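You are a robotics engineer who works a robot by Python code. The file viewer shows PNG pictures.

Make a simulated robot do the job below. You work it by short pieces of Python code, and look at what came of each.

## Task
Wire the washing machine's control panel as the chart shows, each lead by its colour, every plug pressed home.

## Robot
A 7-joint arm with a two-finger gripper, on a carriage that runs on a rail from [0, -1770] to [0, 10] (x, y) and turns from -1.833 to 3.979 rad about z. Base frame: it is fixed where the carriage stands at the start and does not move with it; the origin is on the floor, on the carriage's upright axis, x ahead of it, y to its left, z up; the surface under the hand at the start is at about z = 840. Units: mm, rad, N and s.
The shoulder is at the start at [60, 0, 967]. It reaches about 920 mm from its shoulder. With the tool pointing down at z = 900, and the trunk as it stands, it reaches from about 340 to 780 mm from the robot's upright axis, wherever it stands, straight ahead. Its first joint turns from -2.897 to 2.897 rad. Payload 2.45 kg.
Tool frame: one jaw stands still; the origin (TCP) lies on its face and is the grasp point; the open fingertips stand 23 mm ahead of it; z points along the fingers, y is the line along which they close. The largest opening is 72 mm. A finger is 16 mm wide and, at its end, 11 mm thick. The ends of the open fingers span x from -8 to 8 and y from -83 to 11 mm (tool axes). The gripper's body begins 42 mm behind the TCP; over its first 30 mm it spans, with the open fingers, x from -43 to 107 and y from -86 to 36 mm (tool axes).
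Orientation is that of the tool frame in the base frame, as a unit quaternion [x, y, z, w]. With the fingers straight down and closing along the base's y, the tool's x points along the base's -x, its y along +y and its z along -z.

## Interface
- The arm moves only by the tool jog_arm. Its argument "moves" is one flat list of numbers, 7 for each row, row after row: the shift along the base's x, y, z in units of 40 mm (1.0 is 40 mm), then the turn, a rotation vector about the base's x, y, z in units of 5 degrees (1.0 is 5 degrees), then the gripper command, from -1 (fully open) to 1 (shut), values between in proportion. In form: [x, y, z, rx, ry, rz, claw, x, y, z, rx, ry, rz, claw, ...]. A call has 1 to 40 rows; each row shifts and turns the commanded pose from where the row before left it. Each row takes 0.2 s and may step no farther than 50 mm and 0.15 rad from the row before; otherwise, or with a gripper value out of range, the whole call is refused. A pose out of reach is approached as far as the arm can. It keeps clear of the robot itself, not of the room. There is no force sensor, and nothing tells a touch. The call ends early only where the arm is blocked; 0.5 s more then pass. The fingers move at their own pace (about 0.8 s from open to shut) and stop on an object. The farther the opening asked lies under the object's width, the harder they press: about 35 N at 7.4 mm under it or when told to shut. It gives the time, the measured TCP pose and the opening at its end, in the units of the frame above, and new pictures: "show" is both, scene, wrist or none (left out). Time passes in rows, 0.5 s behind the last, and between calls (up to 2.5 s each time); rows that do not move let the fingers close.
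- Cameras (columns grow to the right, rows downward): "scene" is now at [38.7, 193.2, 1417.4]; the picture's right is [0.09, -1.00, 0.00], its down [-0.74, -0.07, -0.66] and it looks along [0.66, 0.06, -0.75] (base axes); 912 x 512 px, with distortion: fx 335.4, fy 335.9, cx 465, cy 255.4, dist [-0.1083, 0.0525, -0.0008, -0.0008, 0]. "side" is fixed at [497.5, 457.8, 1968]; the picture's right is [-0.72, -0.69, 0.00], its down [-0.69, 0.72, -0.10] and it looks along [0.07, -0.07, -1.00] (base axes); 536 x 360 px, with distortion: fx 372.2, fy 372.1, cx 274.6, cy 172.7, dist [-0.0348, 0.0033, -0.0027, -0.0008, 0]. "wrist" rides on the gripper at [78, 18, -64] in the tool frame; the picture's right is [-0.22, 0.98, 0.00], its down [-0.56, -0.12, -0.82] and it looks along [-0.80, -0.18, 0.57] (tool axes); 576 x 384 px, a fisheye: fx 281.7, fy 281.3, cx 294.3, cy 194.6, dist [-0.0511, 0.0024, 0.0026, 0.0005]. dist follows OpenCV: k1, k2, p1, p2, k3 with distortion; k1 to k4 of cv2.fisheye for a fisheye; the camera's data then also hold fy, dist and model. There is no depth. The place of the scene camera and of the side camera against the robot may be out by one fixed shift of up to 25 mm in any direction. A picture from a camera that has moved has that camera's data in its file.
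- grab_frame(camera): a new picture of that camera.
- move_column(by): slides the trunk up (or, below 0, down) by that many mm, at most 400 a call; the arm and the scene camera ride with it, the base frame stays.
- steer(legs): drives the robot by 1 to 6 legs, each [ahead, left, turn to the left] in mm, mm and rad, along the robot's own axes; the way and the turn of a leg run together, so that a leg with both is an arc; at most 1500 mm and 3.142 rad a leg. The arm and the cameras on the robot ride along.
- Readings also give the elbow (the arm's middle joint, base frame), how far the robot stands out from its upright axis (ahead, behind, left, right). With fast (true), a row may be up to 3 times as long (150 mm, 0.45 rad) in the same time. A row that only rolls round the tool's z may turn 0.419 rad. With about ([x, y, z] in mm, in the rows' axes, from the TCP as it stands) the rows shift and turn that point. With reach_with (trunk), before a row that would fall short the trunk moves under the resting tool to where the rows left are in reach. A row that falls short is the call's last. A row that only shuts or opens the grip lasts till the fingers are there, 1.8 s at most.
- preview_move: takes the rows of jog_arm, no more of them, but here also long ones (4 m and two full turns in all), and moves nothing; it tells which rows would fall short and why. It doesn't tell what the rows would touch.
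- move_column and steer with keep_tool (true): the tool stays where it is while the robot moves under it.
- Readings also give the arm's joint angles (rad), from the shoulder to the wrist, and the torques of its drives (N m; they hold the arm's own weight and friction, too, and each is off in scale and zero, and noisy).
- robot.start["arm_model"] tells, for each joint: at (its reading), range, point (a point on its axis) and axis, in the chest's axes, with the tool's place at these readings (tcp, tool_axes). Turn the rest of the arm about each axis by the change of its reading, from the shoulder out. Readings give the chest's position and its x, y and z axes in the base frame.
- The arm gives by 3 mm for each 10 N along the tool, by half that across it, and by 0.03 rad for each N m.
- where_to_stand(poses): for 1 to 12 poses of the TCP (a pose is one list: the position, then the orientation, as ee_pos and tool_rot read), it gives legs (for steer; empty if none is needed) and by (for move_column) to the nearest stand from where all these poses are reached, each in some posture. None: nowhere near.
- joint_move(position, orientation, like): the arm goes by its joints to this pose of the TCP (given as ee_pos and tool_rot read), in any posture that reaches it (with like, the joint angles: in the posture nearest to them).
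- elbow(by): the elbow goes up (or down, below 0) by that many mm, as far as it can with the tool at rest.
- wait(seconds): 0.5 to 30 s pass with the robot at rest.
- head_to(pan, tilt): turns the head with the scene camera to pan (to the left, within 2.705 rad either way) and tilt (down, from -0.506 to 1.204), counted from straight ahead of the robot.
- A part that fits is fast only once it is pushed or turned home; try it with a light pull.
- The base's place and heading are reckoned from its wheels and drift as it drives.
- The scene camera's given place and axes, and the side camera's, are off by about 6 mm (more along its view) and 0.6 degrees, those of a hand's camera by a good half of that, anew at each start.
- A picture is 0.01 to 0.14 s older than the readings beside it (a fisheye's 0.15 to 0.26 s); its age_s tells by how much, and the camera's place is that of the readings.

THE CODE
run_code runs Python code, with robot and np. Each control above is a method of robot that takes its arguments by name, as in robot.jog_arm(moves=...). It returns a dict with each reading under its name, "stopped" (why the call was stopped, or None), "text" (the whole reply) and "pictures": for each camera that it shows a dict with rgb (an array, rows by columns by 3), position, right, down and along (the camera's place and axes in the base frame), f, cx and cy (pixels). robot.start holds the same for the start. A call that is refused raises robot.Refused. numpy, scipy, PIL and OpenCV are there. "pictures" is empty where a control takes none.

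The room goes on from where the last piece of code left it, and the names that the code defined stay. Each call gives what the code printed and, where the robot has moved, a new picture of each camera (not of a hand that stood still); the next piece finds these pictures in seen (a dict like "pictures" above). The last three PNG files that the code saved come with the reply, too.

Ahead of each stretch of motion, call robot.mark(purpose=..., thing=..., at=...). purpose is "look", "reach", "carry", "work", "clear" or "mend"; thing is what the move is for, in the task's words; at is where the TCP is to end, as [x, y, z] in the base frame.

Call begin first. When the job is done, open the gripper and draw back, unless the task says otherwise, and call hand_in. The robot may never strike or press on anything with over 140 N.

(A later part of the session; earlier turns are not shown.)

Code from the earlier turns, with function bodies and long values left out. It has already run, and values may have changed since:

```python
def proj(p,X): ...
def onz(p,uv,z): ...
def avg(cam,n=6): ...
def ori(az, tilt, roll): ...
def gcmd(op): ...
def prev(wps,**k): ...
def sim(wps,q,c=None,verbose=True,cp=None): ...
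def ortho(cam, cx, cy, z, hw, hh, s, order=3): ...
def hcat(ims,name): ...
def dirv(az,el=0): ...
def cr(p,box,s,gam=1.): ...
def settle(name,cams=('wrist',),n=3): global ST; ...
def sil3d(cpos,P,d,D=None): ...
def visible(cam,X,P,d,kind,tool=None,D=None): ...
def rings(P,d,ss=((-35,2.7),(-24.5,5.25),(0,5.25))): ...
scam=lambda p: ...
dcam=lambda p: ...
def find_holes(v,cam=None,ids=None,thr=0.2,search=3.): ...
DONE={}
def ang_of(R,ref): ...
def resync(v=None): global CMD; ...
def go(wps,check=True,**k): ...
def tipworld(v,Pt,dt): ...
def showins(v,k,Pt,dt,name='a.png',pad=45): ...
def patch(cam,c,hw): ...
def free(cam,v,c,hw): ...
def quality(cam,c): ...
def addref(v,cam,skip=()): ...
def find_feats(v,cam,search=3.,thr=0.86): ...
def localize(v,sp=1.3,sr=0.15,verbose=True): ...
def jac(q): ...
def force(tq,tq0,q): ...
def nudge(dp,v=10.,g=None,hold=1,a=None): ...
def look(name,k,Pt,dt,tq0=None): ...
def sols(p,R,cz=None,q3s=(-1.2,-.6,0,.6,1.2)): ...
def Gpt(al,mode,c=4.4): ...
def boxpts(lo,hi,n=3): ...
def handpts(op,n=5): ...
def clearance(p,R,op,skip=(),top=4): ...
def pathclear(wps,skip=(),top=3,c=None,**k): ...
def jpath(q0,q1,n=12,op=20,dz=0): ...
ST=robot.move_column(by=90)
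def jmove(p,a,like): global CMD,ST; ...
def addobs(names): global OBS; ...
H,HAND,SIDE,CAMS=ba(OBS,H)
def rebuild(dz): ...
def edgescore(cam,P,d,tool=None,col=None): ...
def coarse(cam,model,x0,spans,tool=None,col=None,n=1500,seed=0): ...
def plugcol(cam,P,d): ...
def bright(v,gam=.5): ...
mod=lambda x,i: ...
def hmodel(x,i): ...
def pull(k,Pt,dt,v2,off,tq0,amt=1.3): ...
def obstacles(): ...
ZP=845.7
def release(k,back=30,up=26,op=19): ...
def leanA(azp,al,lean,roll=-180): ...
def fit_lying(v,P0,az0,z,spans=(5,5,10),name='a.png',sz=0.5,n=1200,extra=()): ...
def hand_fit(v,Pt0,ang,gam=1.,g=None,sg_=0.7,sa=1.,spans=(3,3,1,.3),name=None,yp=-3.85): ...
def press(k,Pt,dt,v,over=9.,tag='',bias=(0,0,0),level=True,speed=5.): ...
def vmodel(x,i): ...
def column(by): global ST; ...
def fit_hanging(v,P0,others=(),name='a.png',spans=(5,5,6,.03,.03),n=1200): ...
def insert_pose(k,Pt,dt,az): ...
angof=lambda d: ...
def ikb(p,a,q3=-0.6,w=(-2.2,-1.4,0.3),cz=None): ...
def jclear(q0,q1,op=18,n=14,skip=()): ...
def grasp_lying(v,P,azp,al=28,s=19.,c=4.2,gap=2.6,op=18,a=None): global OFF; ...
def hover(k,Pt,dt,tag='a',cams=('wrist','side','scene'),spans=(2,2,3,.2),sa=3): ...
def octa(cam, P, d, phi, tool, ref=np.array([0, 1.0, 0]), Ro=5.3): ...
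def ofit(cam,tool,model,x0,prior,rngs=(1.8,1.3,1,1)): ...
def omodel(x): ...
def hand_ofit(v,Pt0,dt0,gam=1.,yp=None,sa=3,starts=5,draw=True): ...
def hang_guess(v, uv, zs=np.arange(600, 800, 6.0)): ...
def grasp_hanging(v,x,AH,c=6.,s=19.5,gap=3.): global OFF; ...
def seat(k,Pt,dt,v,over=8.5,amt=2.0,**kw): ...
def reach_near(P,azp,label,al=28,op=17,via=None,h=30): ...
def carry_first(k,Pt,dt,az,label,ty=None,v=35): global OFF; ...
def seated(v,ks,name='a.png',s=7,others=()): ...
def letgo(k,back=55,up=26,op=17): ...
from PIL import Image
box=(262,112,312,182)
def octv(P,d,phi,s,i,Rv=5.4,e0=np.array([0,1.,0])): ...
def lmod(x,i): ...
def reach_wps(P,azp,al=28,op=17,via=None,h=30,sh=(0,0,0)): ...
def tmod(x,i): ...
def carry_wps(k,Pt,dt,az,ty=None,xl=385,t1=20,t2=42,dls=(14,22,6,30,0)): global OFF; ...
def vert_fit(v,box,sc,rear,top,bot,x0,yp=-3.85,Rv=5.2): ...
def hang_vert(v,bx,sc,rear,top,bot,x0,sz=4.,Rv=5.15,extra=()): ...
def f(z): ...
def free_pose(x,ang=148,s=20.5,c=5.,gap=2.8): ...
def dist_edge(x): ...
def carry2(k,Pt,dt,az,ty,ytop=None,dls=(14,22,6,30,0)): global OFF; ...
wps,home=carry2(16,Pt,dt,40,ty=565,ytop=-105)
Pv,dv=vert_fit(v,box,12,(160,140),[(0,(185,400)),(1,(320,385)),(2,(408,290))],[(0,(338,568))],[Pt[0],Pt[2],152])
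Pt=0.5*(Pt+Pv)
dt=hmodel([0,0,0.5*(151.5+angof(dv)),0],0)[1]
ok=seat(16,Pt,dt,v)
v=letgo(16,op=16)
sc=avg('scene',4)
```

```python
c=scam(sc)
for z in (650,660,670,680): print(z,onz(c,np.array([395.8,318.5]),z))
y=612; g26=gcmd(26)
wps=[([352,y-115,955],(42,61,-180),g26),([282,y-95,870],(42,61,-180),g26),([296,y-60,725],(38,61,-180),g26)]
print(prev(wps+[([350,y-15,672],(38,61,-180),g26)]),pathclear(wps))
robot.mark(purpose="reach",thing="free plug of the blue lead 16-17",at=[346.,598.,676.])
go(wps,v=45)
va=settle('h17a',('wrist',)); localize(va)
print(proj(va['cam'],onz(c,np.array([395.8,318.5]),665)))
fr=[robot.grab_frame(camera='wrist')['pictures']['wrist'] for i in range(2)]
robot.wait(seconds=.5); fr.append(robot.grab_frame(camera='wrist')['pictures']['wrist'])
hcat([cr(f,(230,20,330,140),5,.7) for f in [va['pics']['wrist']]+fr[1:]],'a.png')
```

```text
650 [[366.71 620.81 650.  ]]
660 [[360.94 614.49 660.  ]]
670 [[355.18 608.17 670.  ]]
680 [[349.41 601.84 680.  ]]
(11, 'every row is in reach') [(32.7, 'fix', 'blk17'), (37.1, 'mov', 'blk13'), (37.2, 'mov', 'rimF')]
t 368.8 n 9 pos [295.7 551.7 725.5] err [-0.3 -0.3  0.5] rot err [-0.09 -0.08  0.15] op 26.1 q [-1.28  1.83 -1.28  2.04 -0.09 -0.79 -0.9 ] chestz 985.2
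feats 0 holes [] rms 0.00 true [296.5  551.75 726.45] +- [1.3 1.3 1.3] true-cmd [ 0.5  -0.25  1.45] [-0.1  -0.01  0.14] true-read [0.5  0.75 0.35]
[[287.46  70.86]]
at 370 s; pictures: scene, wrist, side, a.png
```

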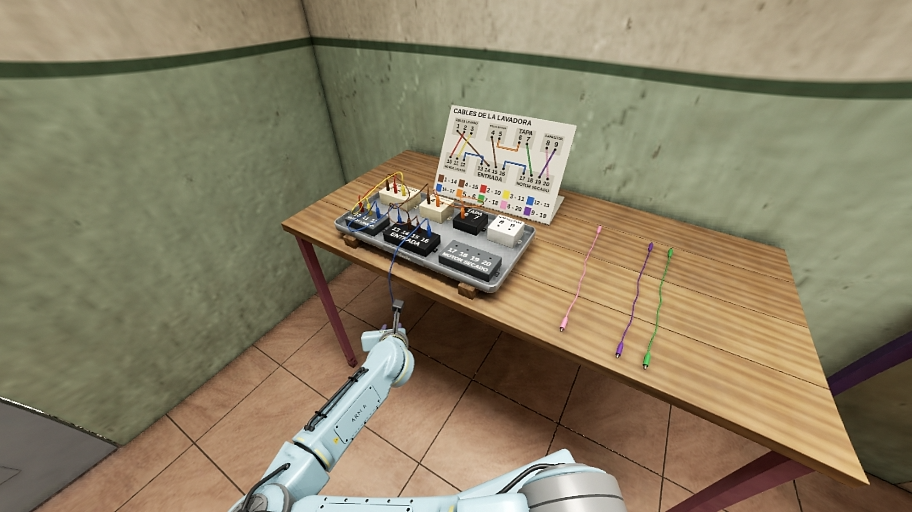

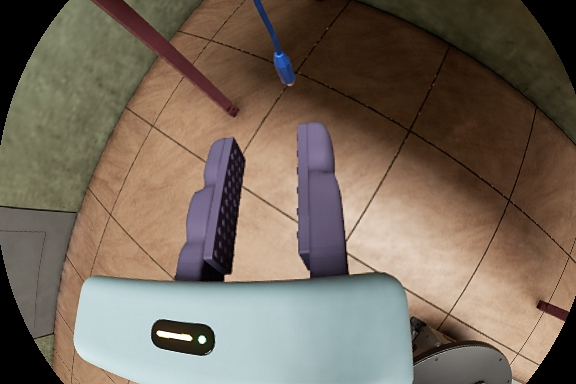

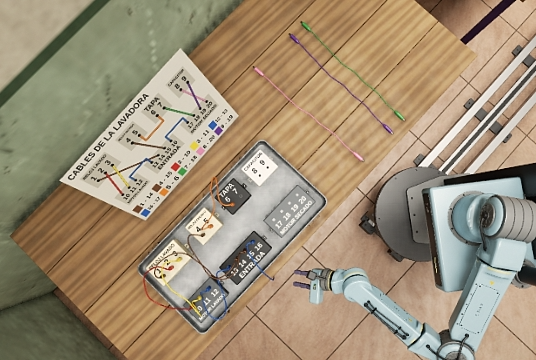

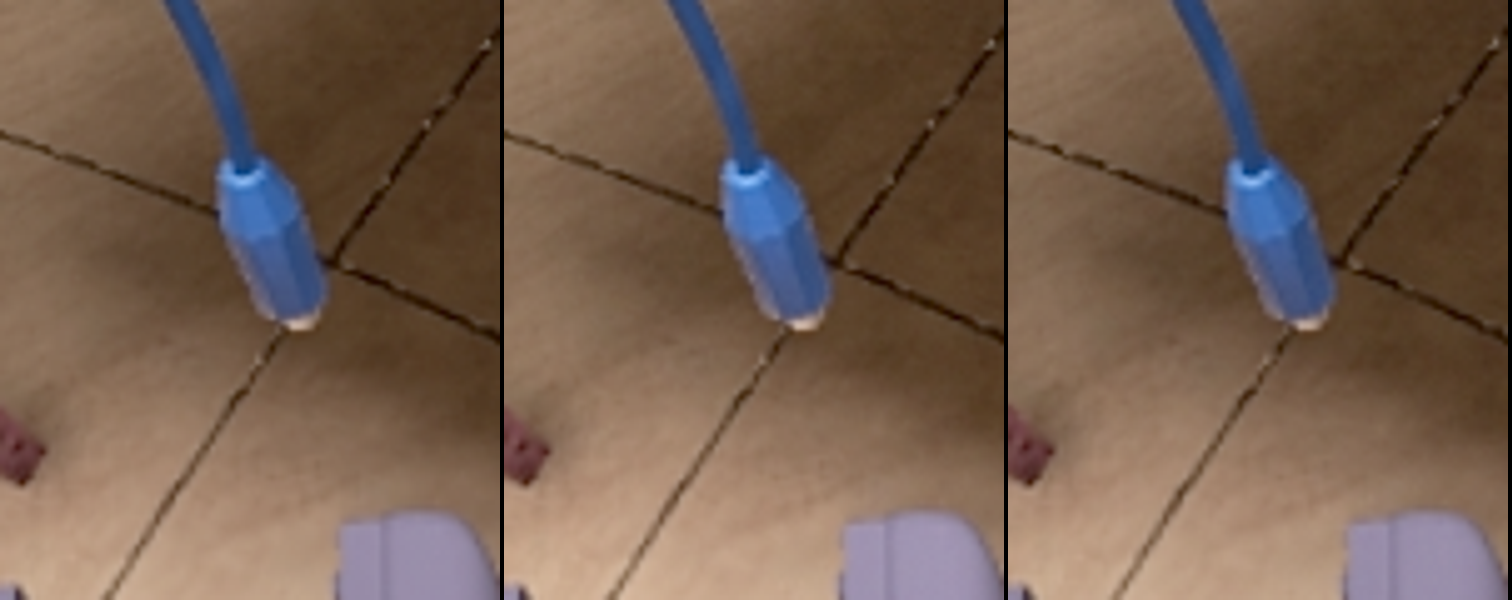

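```python
uv=np.array([284.5,68.5]); x=hang_guess(va,uv,zs=np.arange(640,660,3.))
AH=(38,61,-180); R=ori(*AH); G,dG=Gpt(29,'A',6.8)
x0=np.r_[onz(va['cam'],uv,664)[0]-[0,0,15],0,0]; print(x0)
pk=x0[:3]+[0,0,19.5]-R@(G+[0,-4,0]); OFF=np.array([.6,.2,1.5])
wps=[(pk-32*dirv(38)-OFF,AH,gcmd(22))]
print(pk,pathclear(wps),clearance(pk,R,20))
go(wps,v=30)
vb=settle('h17b',('wrist',)); localize(vb)
x,im=fit_hanging(vb,x0,spans=(4,4,6,.03,.03),name=None)
bx=(245,45,315,125); hcat([im,cr(vb['pics']['wrist'],bx,10,.7)],'a.png')
```

```text
guess [357.64 613.81 653.6   -0.     0.05] [0.55 0.73 1.51 0.01 0.01] rms 0.24
[359.24 614.77 649.     0.     0.  ]
[350.55 597.96 672.65] [(33.3, 'cam', 'table'), (53.7, 'arm', 'table'), (65.0, 'cam', 'frame')] [(13.4, 'cam', 'table'), (32.7, 'arm', 'table'), (39.8, 'cam', 'frame'), (57.2, 'arm', 'frame')]
t 371.0 n 4 pos [326.4 577.5 671.8] err [ 1.66 -0.56  0.65] rot err [-0.14 -0.04 -0.04] op 22.7 q [-1.18  1.88 -1.23  1.84 -0.01 -0.67 -1.02] chestz 985.4
feats 0 holes [] rms 0.00 true [326.43 578.31 673.7 ] +- [1.3 1.3 1.3] true-cmd [1.69 0.25 2.54] [-0.13  0.02 -0.12] true-read [0.03 0.31 0.4 ]
hanging [358.87 614.62 653.01   0.01   0.07] [0.22 0.36 0.83 0.01 0.01] rms 0.25 score 15.0
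at 371 s; pictures: scene, wrist, side, a.png
```

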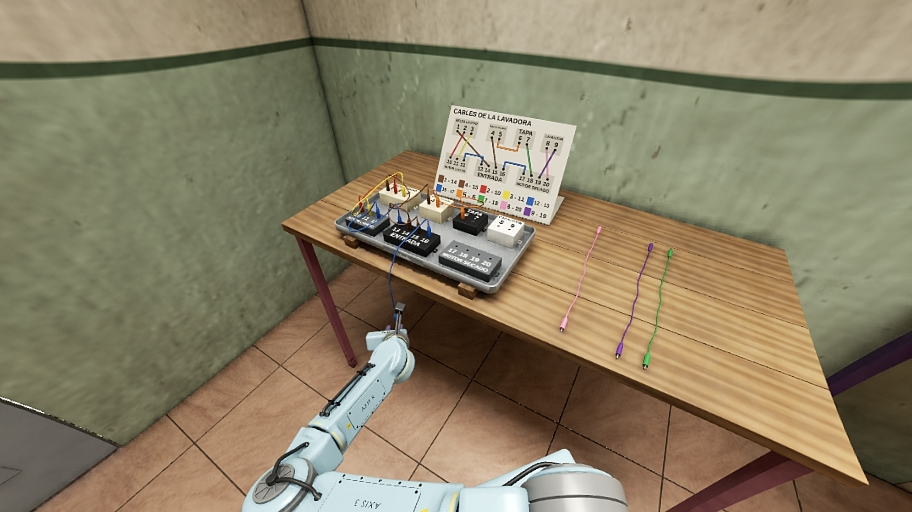

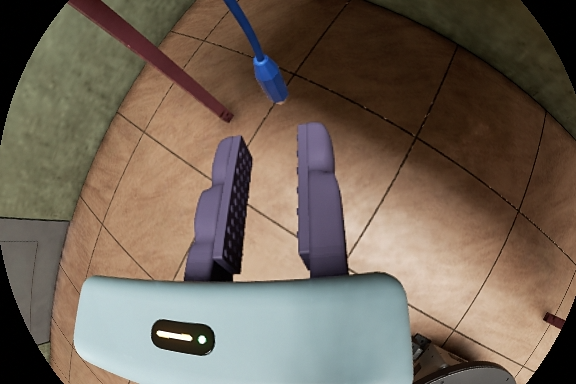

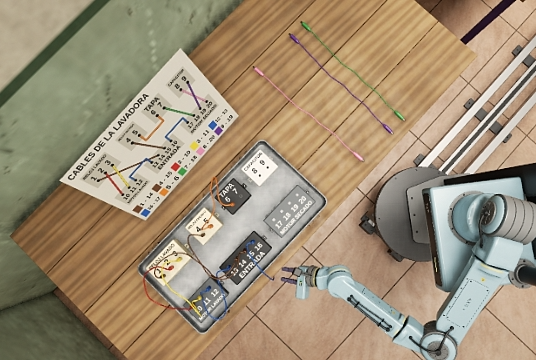

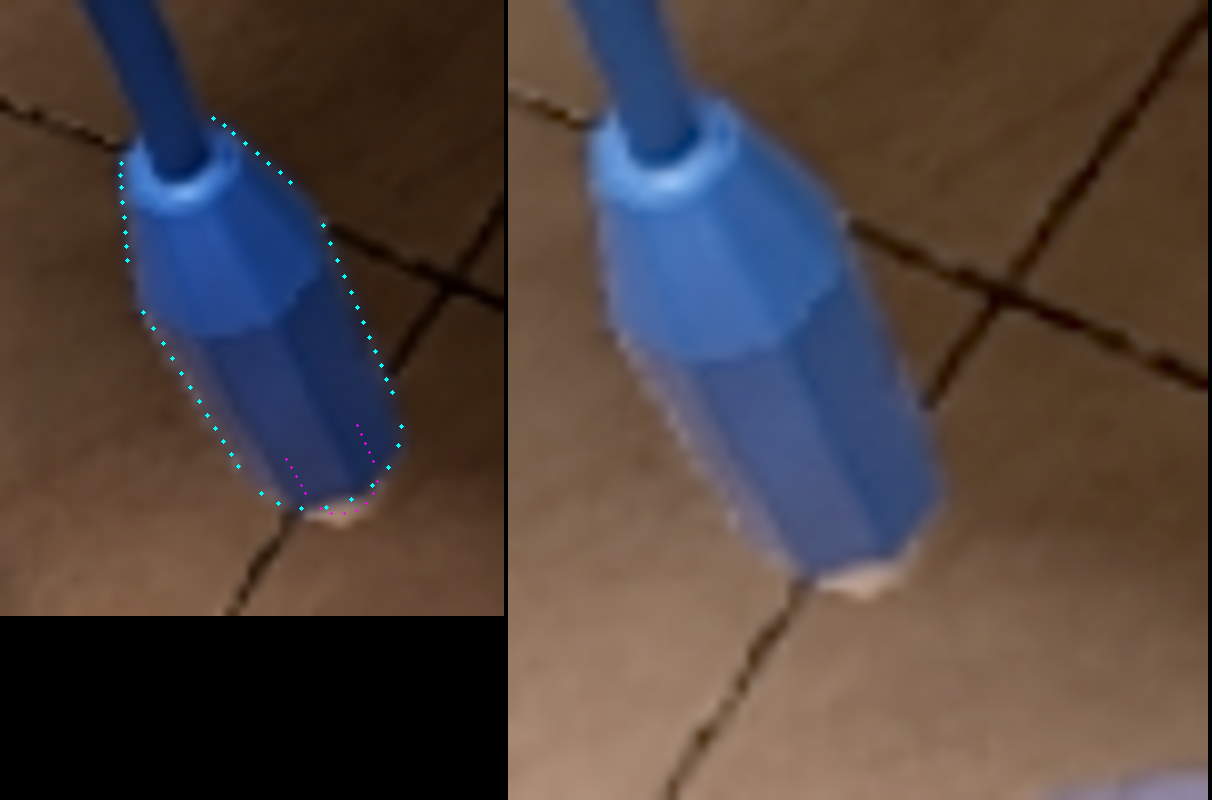

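```python
x[:3]=onz(vb['cam'],proj(vb['cam'],x[None,:3])[0],652.)[0]; x[4]=0.05
Pt0,dG=grasp_hanging(vb,x,AH=AH,c=6.8)
v=settle('g17',('wrist',)); print(Pt0,angof(dG))
Pt,dt,im=hand_fit(v,Pt0,angof(dG),sa=3,gam=.8,name=None)
hcat([im,cr(v['pics']['wrist'],box,12,.7)],'a.png')
OFF=np.array([1.2,1.2,1.2]); home,AI=insert_pose(17,Pt,dt,38); print(home,AI,clearance(home,ori(*AI),9,top=4))
y=614
w1=[([308,y-45,720],(38,61,-180),1),([275,y-55,865],(44,60,-180),1),([312,y-50,1020],(48,60,-180),1),([385,y-70,1055],(46,60,-180),1),([432,y-110,1015],(42,60,-180),1),(home+[-6,10,50],(39,60,-180),1),(home+[0,0,24]-OFF,AI,1)]
print(prev(w1+[(home-[0,0,9],AI,1)],v=36),pathclear(w1))
```

```text
grasp [349.63 598.12 675.9 ] [(11.1, 'cam', 'table'), (31.2, 'arm', 'table')]
t 373.0 n 5 pos [347.5 596.3 674.2] err [-0.43 -1.56  0.84] rot err [-0.18 -0.06 -0.18] op 17.9 q [-1.1   1.87 -1.25  1.75 -0.06 -0.64 -1.03] chestz 985.4
opening 9.0 None
[-12.19  -3.9   27.32] 148.7031516723484
in hand [-14.07  29.9  150.87  -3.71] [1.01 0.97 0.52 0.33] rms 0.32 g 18.24 shoulder beyond pad 8.7
[473.5  464.11 929.64] (38, np.float64(60.86798772621475), -180) [(8.7, 'fix', 'blk17'), (8.7, 'mov', 'blk17'), (16.7, 'box', 'blk17'), (18.7, 'box', 'rimF')]
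(20, 'every row is in reach') [(16.0, 'cam', 'table'), (32.7, 'fix', 'blk17'), (32.7, 'mov', 'blk17')]
at 374 s; pictures: scene, wrist, side, a.png
```

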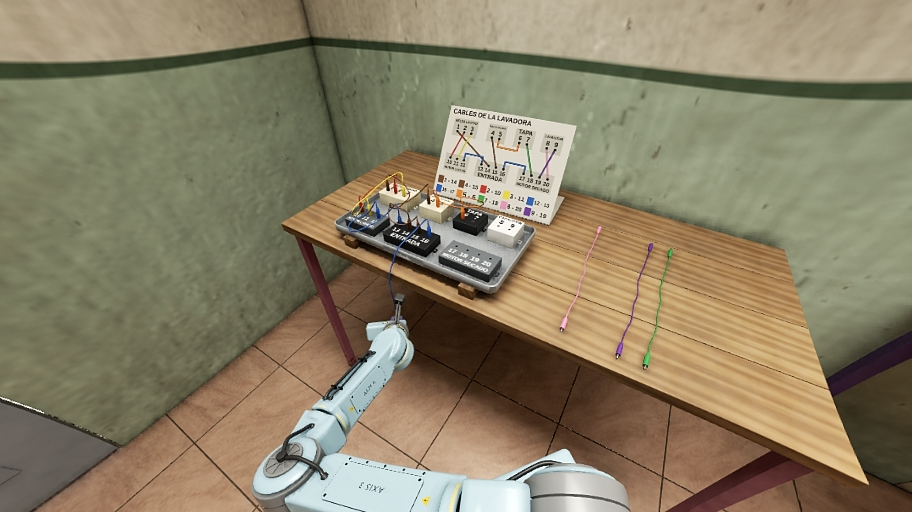

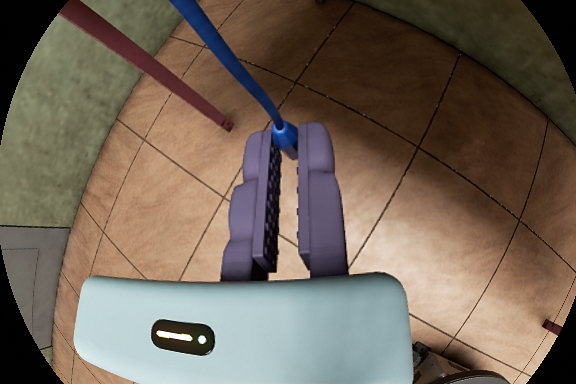

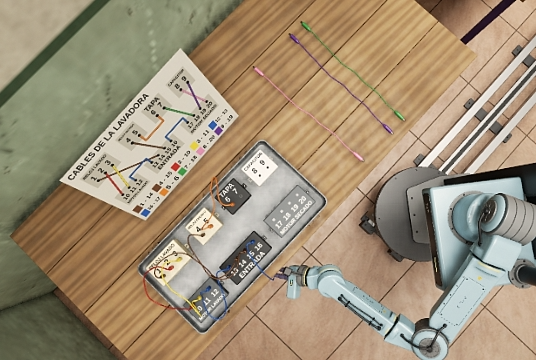

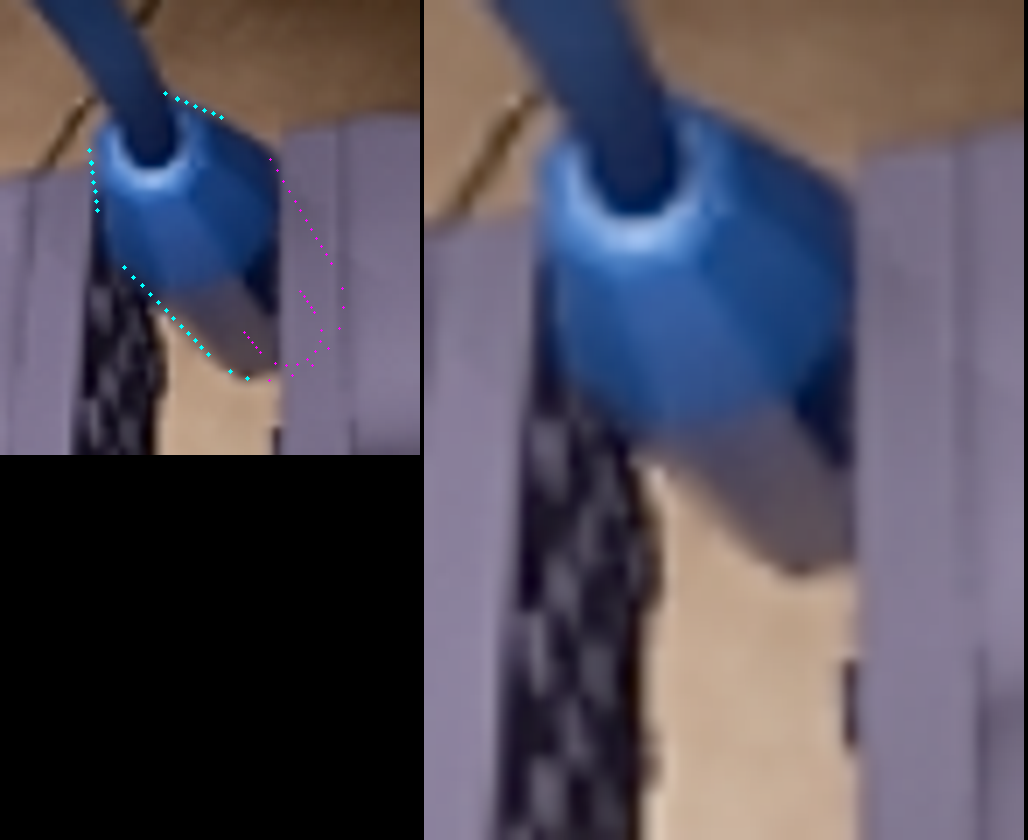

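```python
Pv,dv=vert_fit(v,box,12,(208,178),[(0,(238,432)),(1,(358,398))],[(0,(375,575))],[-13.5,29,150])
Pt=0.5*(Pv+Pt); dt=hmodel([0,0,0.5*(angof(dt)+angof(dv)),0],0)[1]
home,AI=insert_pose(17,Pt,dt,38); w1[-2:]=[(home+[-6,10,50],(39,60,-180),1),(home+[0,0,24]-OFF,AI,1)]
robot.mark(purpose="carry",thing="blue lead 16-17, second plug to socket 17",at=[float(a) for a in home])
go(w1,v=34)
v,Pt2,dt2=hover(17,Pt,dt)
Image.fromarray(cr(v['pics']['wrist'],box,12,.7)).save('b.png')
print(tipworld(v,Pt,dt)[0]-H[17])
```

```text
vert [-14.41  30.35 150.36  -3.7    1.92] [0.81 0.72 0.49 0.2  0.03] cost 3.8 g 19.25 tip [-23.02  -3.7   35.24]
t 378.7 n 20 pos [473.7 462.6 955.4] err [ 1.4  -0.32  2.61] rot err [-0.22  0.19  0.18] op 9.0 q [-0.79  1.22 -1.46  2.07 -0.4  -1.13 -1.23] chestz 984.7
feats 19 holes [7, 8, 9, 18, 19, 20] rms 0.07 true [473.18 462.87 955.65] +- [0.1  0.11 0.15] true-cmd [ 0.88 -0.04  2.87] [-0.25  0.11  0.16] true-read [-0.32  0.17 -0.15]
in hand [-15.43  30.4  151.84  -3.92] [0.88 0.86 0.62 0.28] rms 0.28 g 18.91 shoulder beyond pad 10.0
tip-hole [-1.   -1.55 14.5 ] axis deg [-1.07 -1.01]
[-0.43 -1.37 15.68]
at 379 s; pictures: scene, wrist, side, a.png, b.png
```

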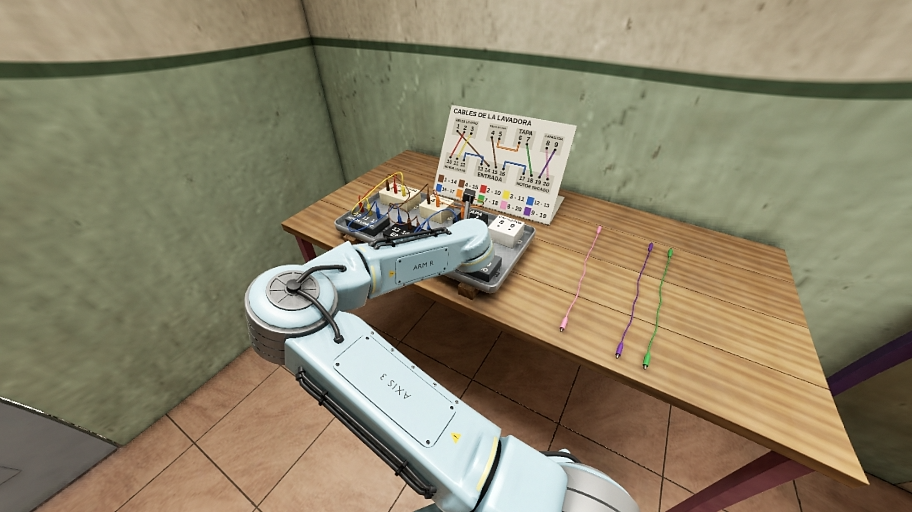

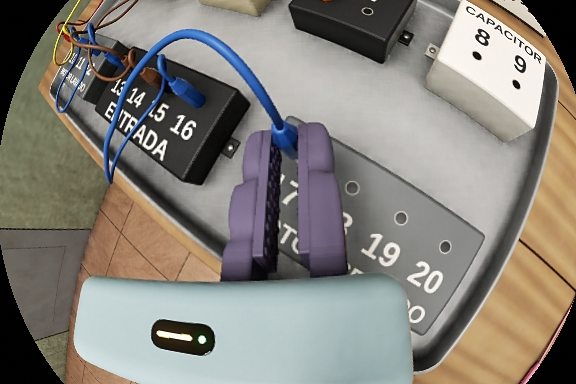

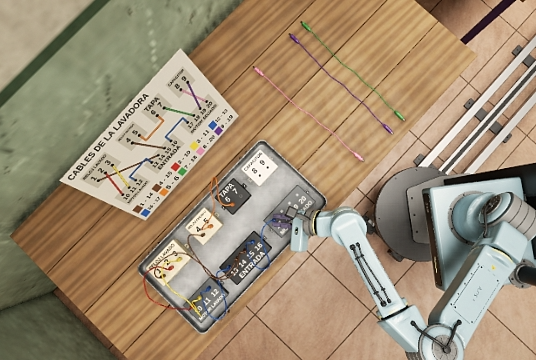

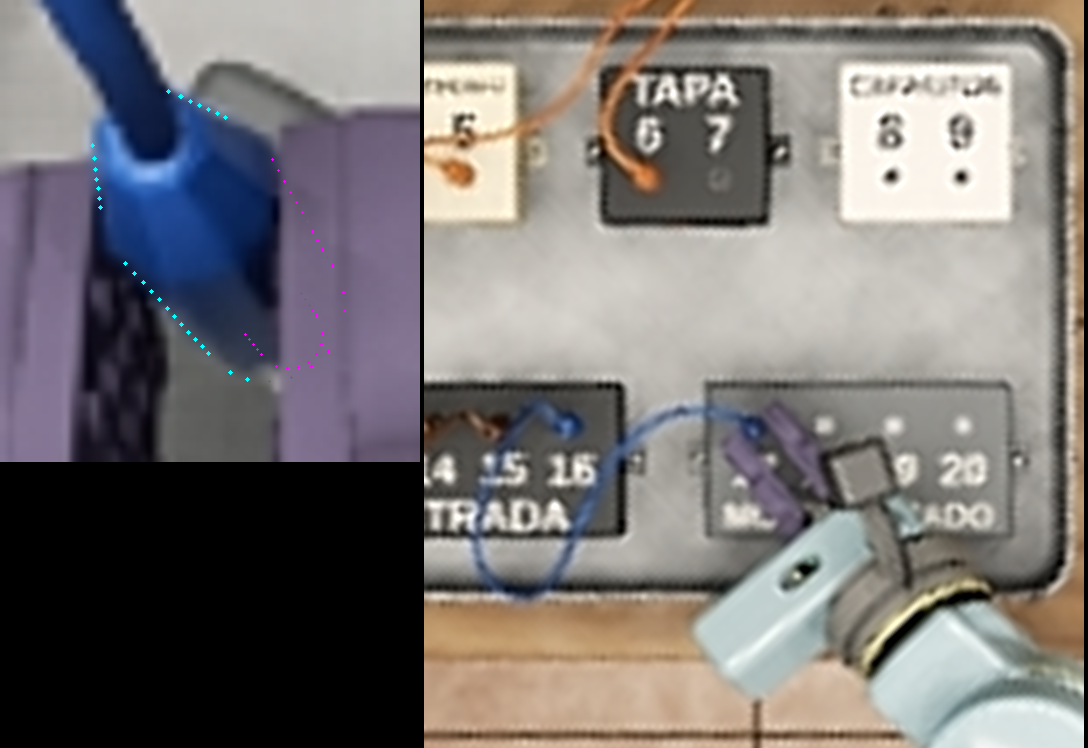

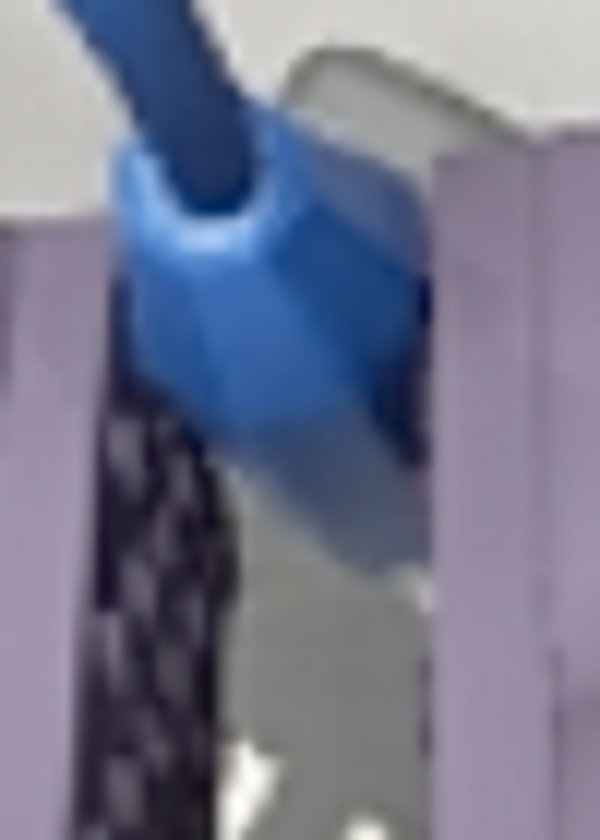

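```python
ok=seat(17,Pt,dt,v); print(ok)
```

```text
i17_p nf 12 tip-hole [  0.68   0.09 -10.48] axis [1.09 1.08] true-cmd [ 0.78 -0.58 10.35] F [ 2.82  2.21 18.87] [  0.54 -14.99  -1.3   -0.17] op 9.0
   lag [-0.1  -0.54  7.48]
in hand [-16.    30.06 153.8   -4.11] [1.25 1.26 0.62 0.42] rms 0.28 g 18.34 shoulder beyond pad 10.3
i17_q nf 13 tip-hole [  0.53  -0.01 -10.38] axis [ 0.22 -0.11] true-cmd [1.32 0.6  1.48] F [ 3.14 -0.71 -1.77] [ -1.04 -22.46 -10.34  -3.81] op 9.0
   lag [ 0.44  0.64 -1.39]
True
at 383 s; pictures: scene, wrist, side, a.png
```

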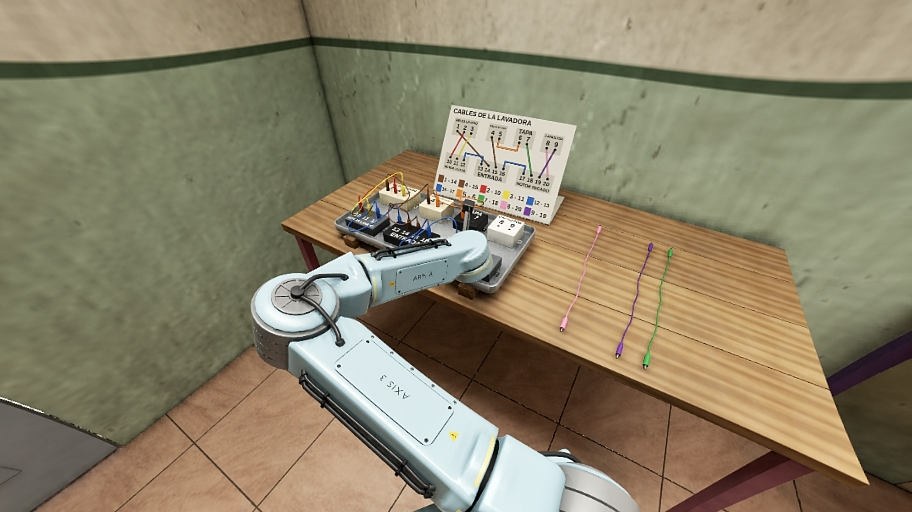

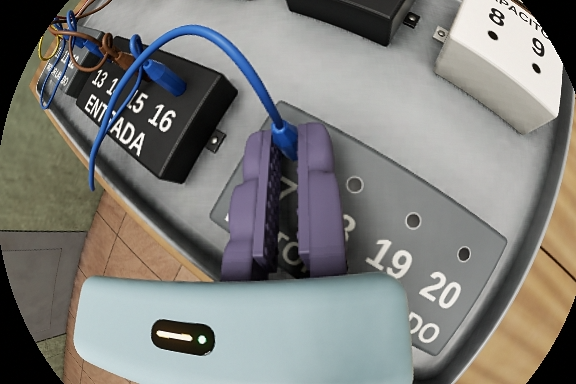

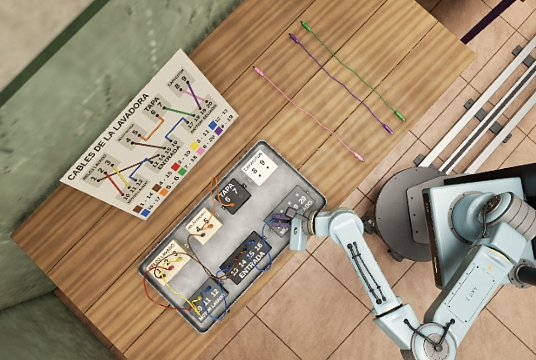

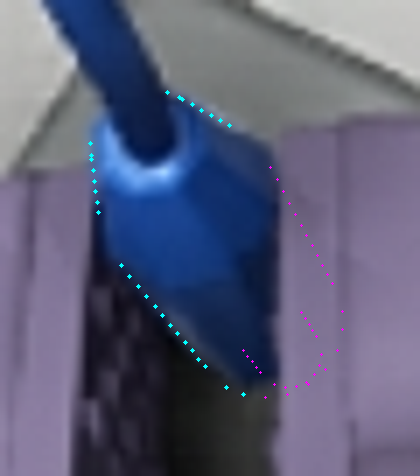

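```python
DONE[17]='blue'; v=letgo(17,op=17,back=50,up=30); seated(v,[17,16])
Pn=np.array([408,-10.,ZP]); wps,pk=reach_wps(Pn,178.6,via=((.35,1020,42),(.7,1000,8))); q=sim(wps,ST['joint angles'])
```

```text
opening 16.9 None
t 385.1 n 3 pos [434.5 430.7 958.8] err [-0.24 -0.08  2.1 ] rot err [0.1  0.12 0.04] op 16.9 q [-0.87  1.19 -1.49  2.24 -0.35 -1.21 -1.28] chestz 985.1
feats 17 holes [9, 18, 19, 20] rms 0.12 true [436.08 431.64 959.3 ] +- [0.12 0.11 0.22] true-cmd [1.34 0.86 2.61] [ 0.09  0.15 -0.03] true-read [1.08 0.84 0.6 ]
17 blue shoulder above block 0.50 +- 0.58 tilt [2.9 0.6] rms 0.24
16 blue shoulder above block 0.84 +- 0.40 tilt [0.6 2.7] rms 0.29
dl 8 (17, 'every row is in reach') [(31.9, 'fix', 'table'), (31.9, 'mov', 'table'), (43.2, 'fix', 'blk17')]
[ 436.78  274.04 1020.  ] (np.float64(32.198653038034614), 42, -180) [-0.73  0.92 -1.73  2.3  -1.02 -1.3  -1.17] err 0.0 step 0.17
[ 438.82  117.3  1000.  ] (np.float64(7.970730763263959), 8, -180) [-0.34  0.9  -1.68  2.13 -1.65 -1.47 -0.62] err 0.0 step 0.13
[430.99  27.73 945.56] (-1.4000000000000057, -18.2, -180) [ 0.06  0.97 -1.42  1.98 -1.84 -1.69 -0.42] err 0.0 step 0.10
[430.57 -17.05 895.56] (-1.4000000000000057, -28, -180) [ 0.24  1.09 -1.3   1.91 -1.88 -1.72 -0.46] err 0.0 step 0.09
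at 386 s; pictures: scene, wrist, side, a.png
```

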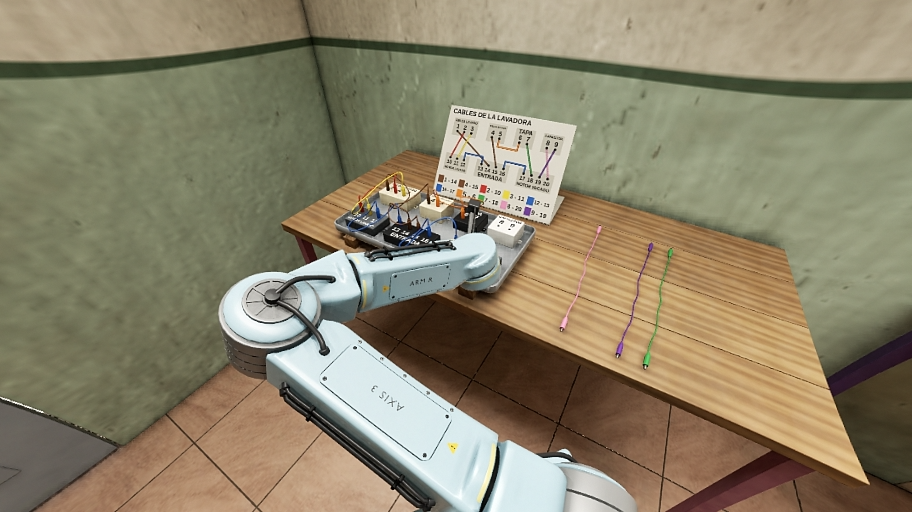

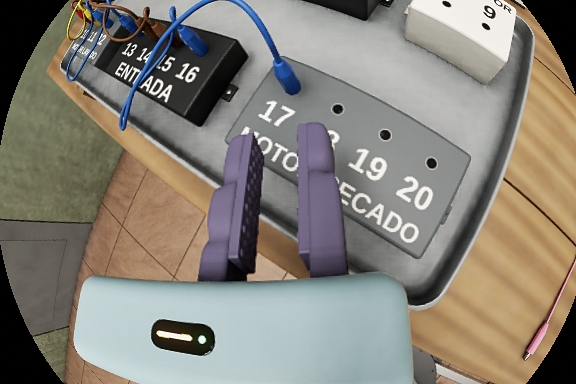

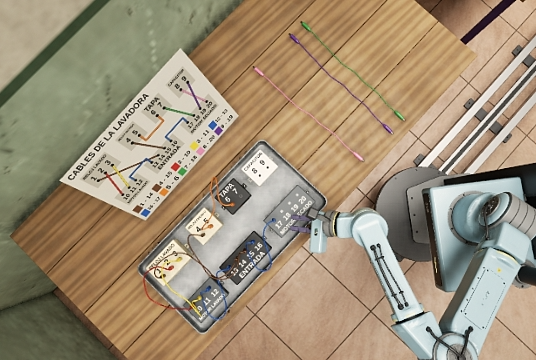

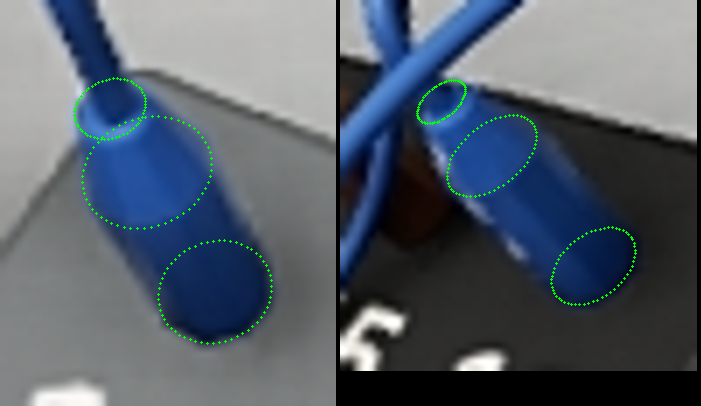

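```python
robot.mark(purpose="reach",thing="near plug of the green lead 7-18",at=[float(a) for a in pk])
go(wps,v=45); v=settle('n18',('wrist',)); localize(v)
Pn,azp,im=fit_lying(v,Pn,178.6,ZP,spans=(4,4,5),name='a.png')
```

```text
t 389.1 n 16 pos [432.2 -15.3 895.8] err [1.63 1.75 0.24] rot err [ 0.34  0.12 -0.1 ] op 16.9 q [ 0.22  1.15 -1.36  1.91 -1.8  -1.8  -0.48] chestz 985.9
feats 0 holes [] rms 0.00 true [432.18 -14.41 897.55] +- [1.3 1.3 1.3] true-cmd [1.62 2.64 1.99] [ 0.18  0.02 -0.06] true-read [-0.12  0.49  1.25]
plug [408.73 -10.78 177.73 846.27] [0.45 0.1  0.18 0.3 ] rms 0.28 score 15.0
at 390 s; pictures: scene, wrist, side, a.png
```

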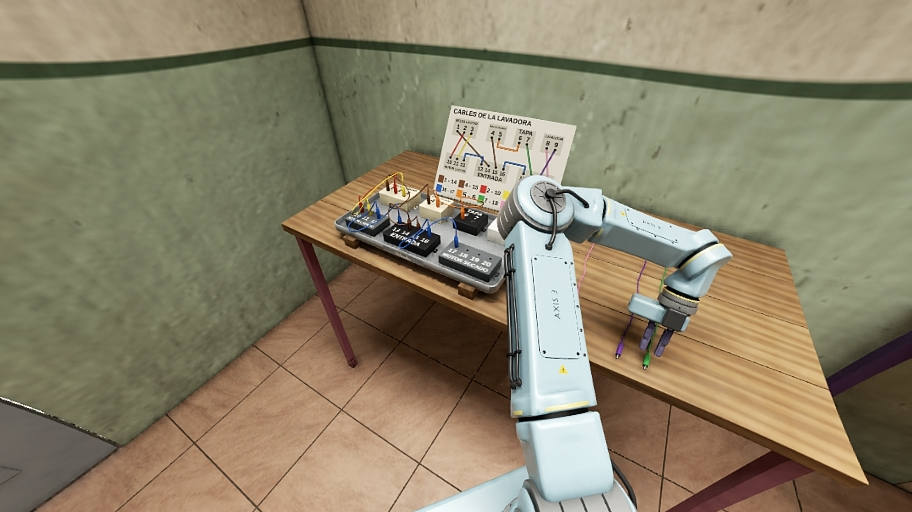

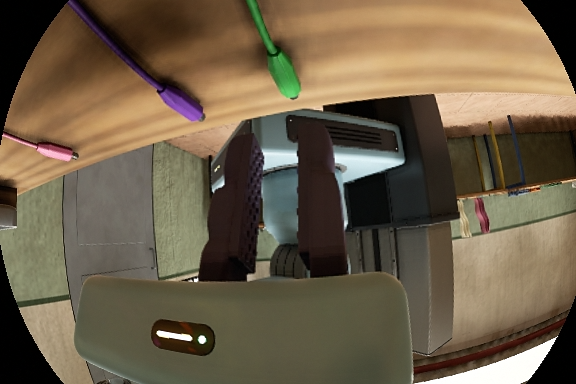

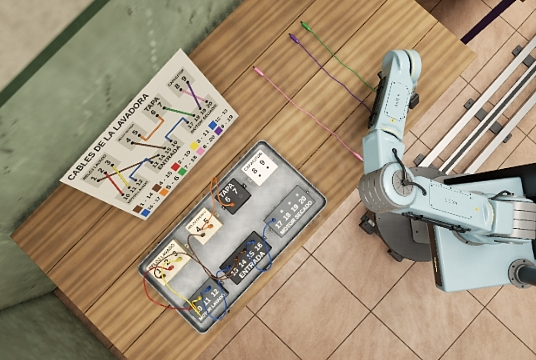

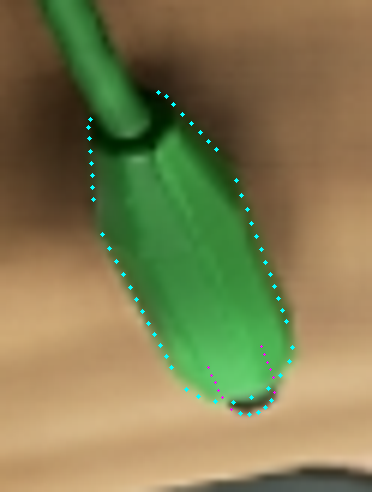

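```python
Pt0,dG=grasp_lying(v,Pn,azp,op=17,c=4.6,s=19.5)
v=settle('g18',('wrist',)); print('expected',Pt0)
Pt,dt,im=hand_fit(v,Pt0,152,gam=.6,name=None); hcat([im,cr(v['pics']['wrist'],box,10,.7)],'a.png')
Pt=0.5*(Pt+Pt0); dt=dG
wps,home=carry2(18,Pt,dt,38,ty=445,ytop=-12); q=sim(wps,ST['joint angles'])
```

```text
grasp [431.69 -18.2  865.73] [(0.9, 'fix', 'table'), (0.9, 'mov', 'table'), (29.7, 'cam', 'table')]
t 390.7 n 5 pos [430.4 -20.6 864.5] err [0.33 0.24 0.76] rot err [0.06 0.02 0.13] op 16.9 q [ 0.24  1.2  -1.32  1.92 -1.77 -1.74 -0.51] chestz 985.8
opening 8.5 None
expected [-11.38  -3.9   28.09]
in hand [ -9.02  24.19 151.78  -3.25] [0.89 0.89 0.46 0.32] rms 0.27 g 17.12 shoulder beyond pad 1.5
[474.18 432.85 924.08] (38, np.float64(62.0), -180) [(3.4, 'fix', 'blk17'), (3.4, 'mov', 'blk17'), (11.0, 'mov', 'plug17')]
14 (26, 'every row is in reach')
[(12.3, 'mov', 'plug17'), (27.4, 'fix', 'blk17'), (27.4, 'mov', 'blk17')]
[424.07 -20.84 923.74] (np.float64(-2.270585515384397), -18, -180) [ 0.17  1.06 -1.45  2.01 -1.78 -1.68 -0.58] err 0.0 step 0.07
[np.float64(407.53681675153365), np.float64(-12.84061295594136), 1070] (np.float64(2.0758826526358067), 4, -180) [-0.1   0.77 -1.81  2.05 -1.84 -1.62 -0.66] err 0.0 step 0.10
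[385, -12, 1220] (np.float64(7.53852668719756), 20, -180) [-0.38  0.58 -2.18  1.86 -1.81 -1.78 -0.57] err 0.0 step 0.10
[335, np.float64(193.86237848568996), 1210] (np.float64(34.17323840149046), 40, -180) [-1.02  0.79 -2.44  2.15 -1.47 -1.72 -0.77] err 0.0 step 0.13
[312, np.float64(372.29523361034535), 1090] (43.6, 54, -180) [-1.22  1.06 -2.05  2.4  -0.93 -1.41 -0.99] err 0.0 step 0.14
[348, np.float64(417.29523361034535), 1025] (41, 61, -180) [-1.12  1.19 -1.78  2.4  -0.53 -1.32 -1.11] err 0.0 step 0.20
[np.float64(426.17609086087805), np.float64(426.62627913902), np.float64(980.0768692639)] (38, np.float64(62.0), -180) [-0.9   1.25 -1.6   2.26 -0.36 -1.29 -1.17] err 0.0 step 0.07
[473.18 432.05 946.78] (38, np.float64(62.0), -180) [-0.77  1.3  -1.5   2.16 -0.27 -1.3  -1.2 ] err 0.0 step 0.07
at 392 s; pictures: scene, wrist, side, a.png
```

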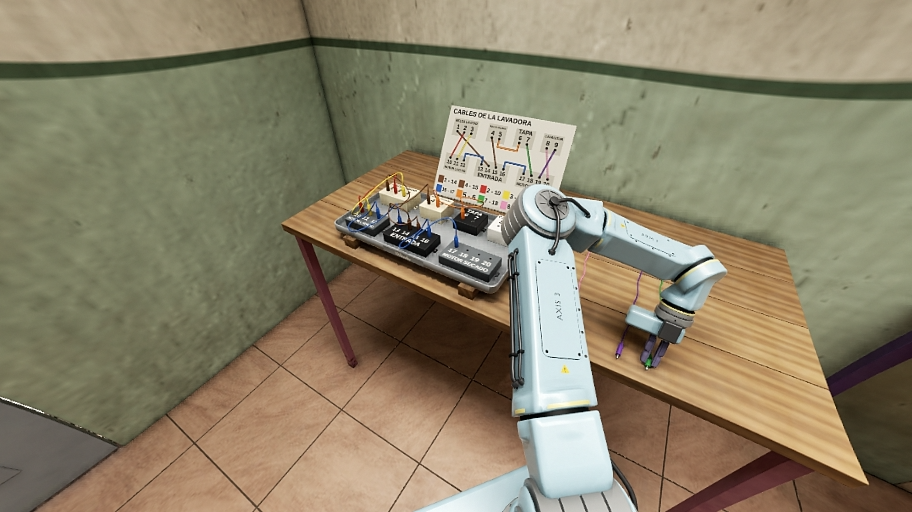

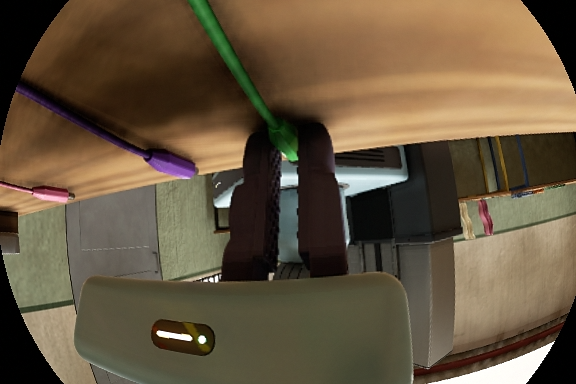

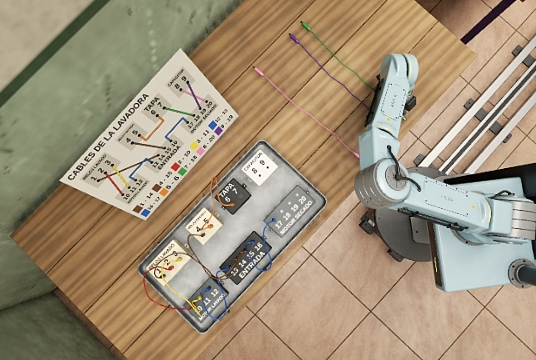

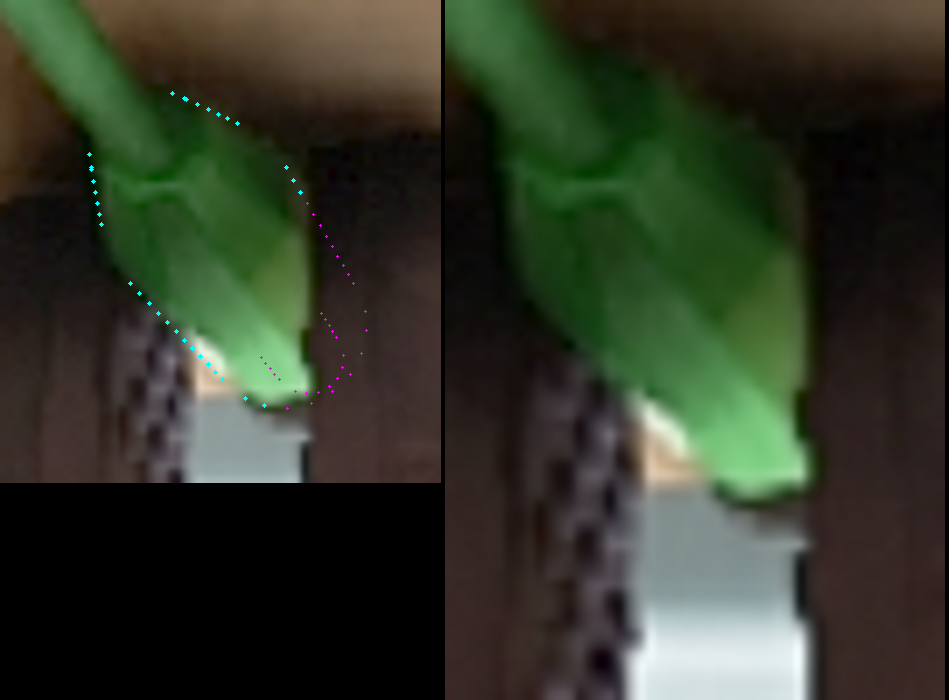

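```python
robot.mark(purpose="carry",thing="green lead 7-18, first plug to socket 18",at=[float(a) for a in home])
go(wps,v=35)
v,Pt2,dt2=hover(18,Pt,dt)
Image.fromarray(cr(v['pics']['wrist'],box,12,.7)).save('b.png')
print(tipworld(v,Pt,dt)[0]-H[18])
```

```text
t 398.6 n 31 pos [473.9 432.2 946.1] err [ 0.72  0.15 -0.68] rot err [-0.31 -0.08 -0.08] op 8.5 q [-0.77  1.45 -1.63  2.15 -0.24 -1.43 -0.98] chestz 983.1
feats 17 holes [8, 9, 19, 20] rms 0.14 true [474.24 433.02 948.31] +- [0.11 0.1  0.19] true-cmd [1.07 0.97 1.53] [-0.17 -0.21 -0.08] true-read [-0.86  0.52  0.21]
in hand [-10.62  25.91 153.71  -3.67] [0.93 0.92 0.59 0.33] rms 0.26 g 17.89 shoulder beyond pad 3.6
tip-hole [-0.41 -0.29 14.07] axis deg [-1.14 -1.22]
[ 0.2   0.06 14.33]
at 399 s; pictures: scene, wrist, side, a.png, b.png
```

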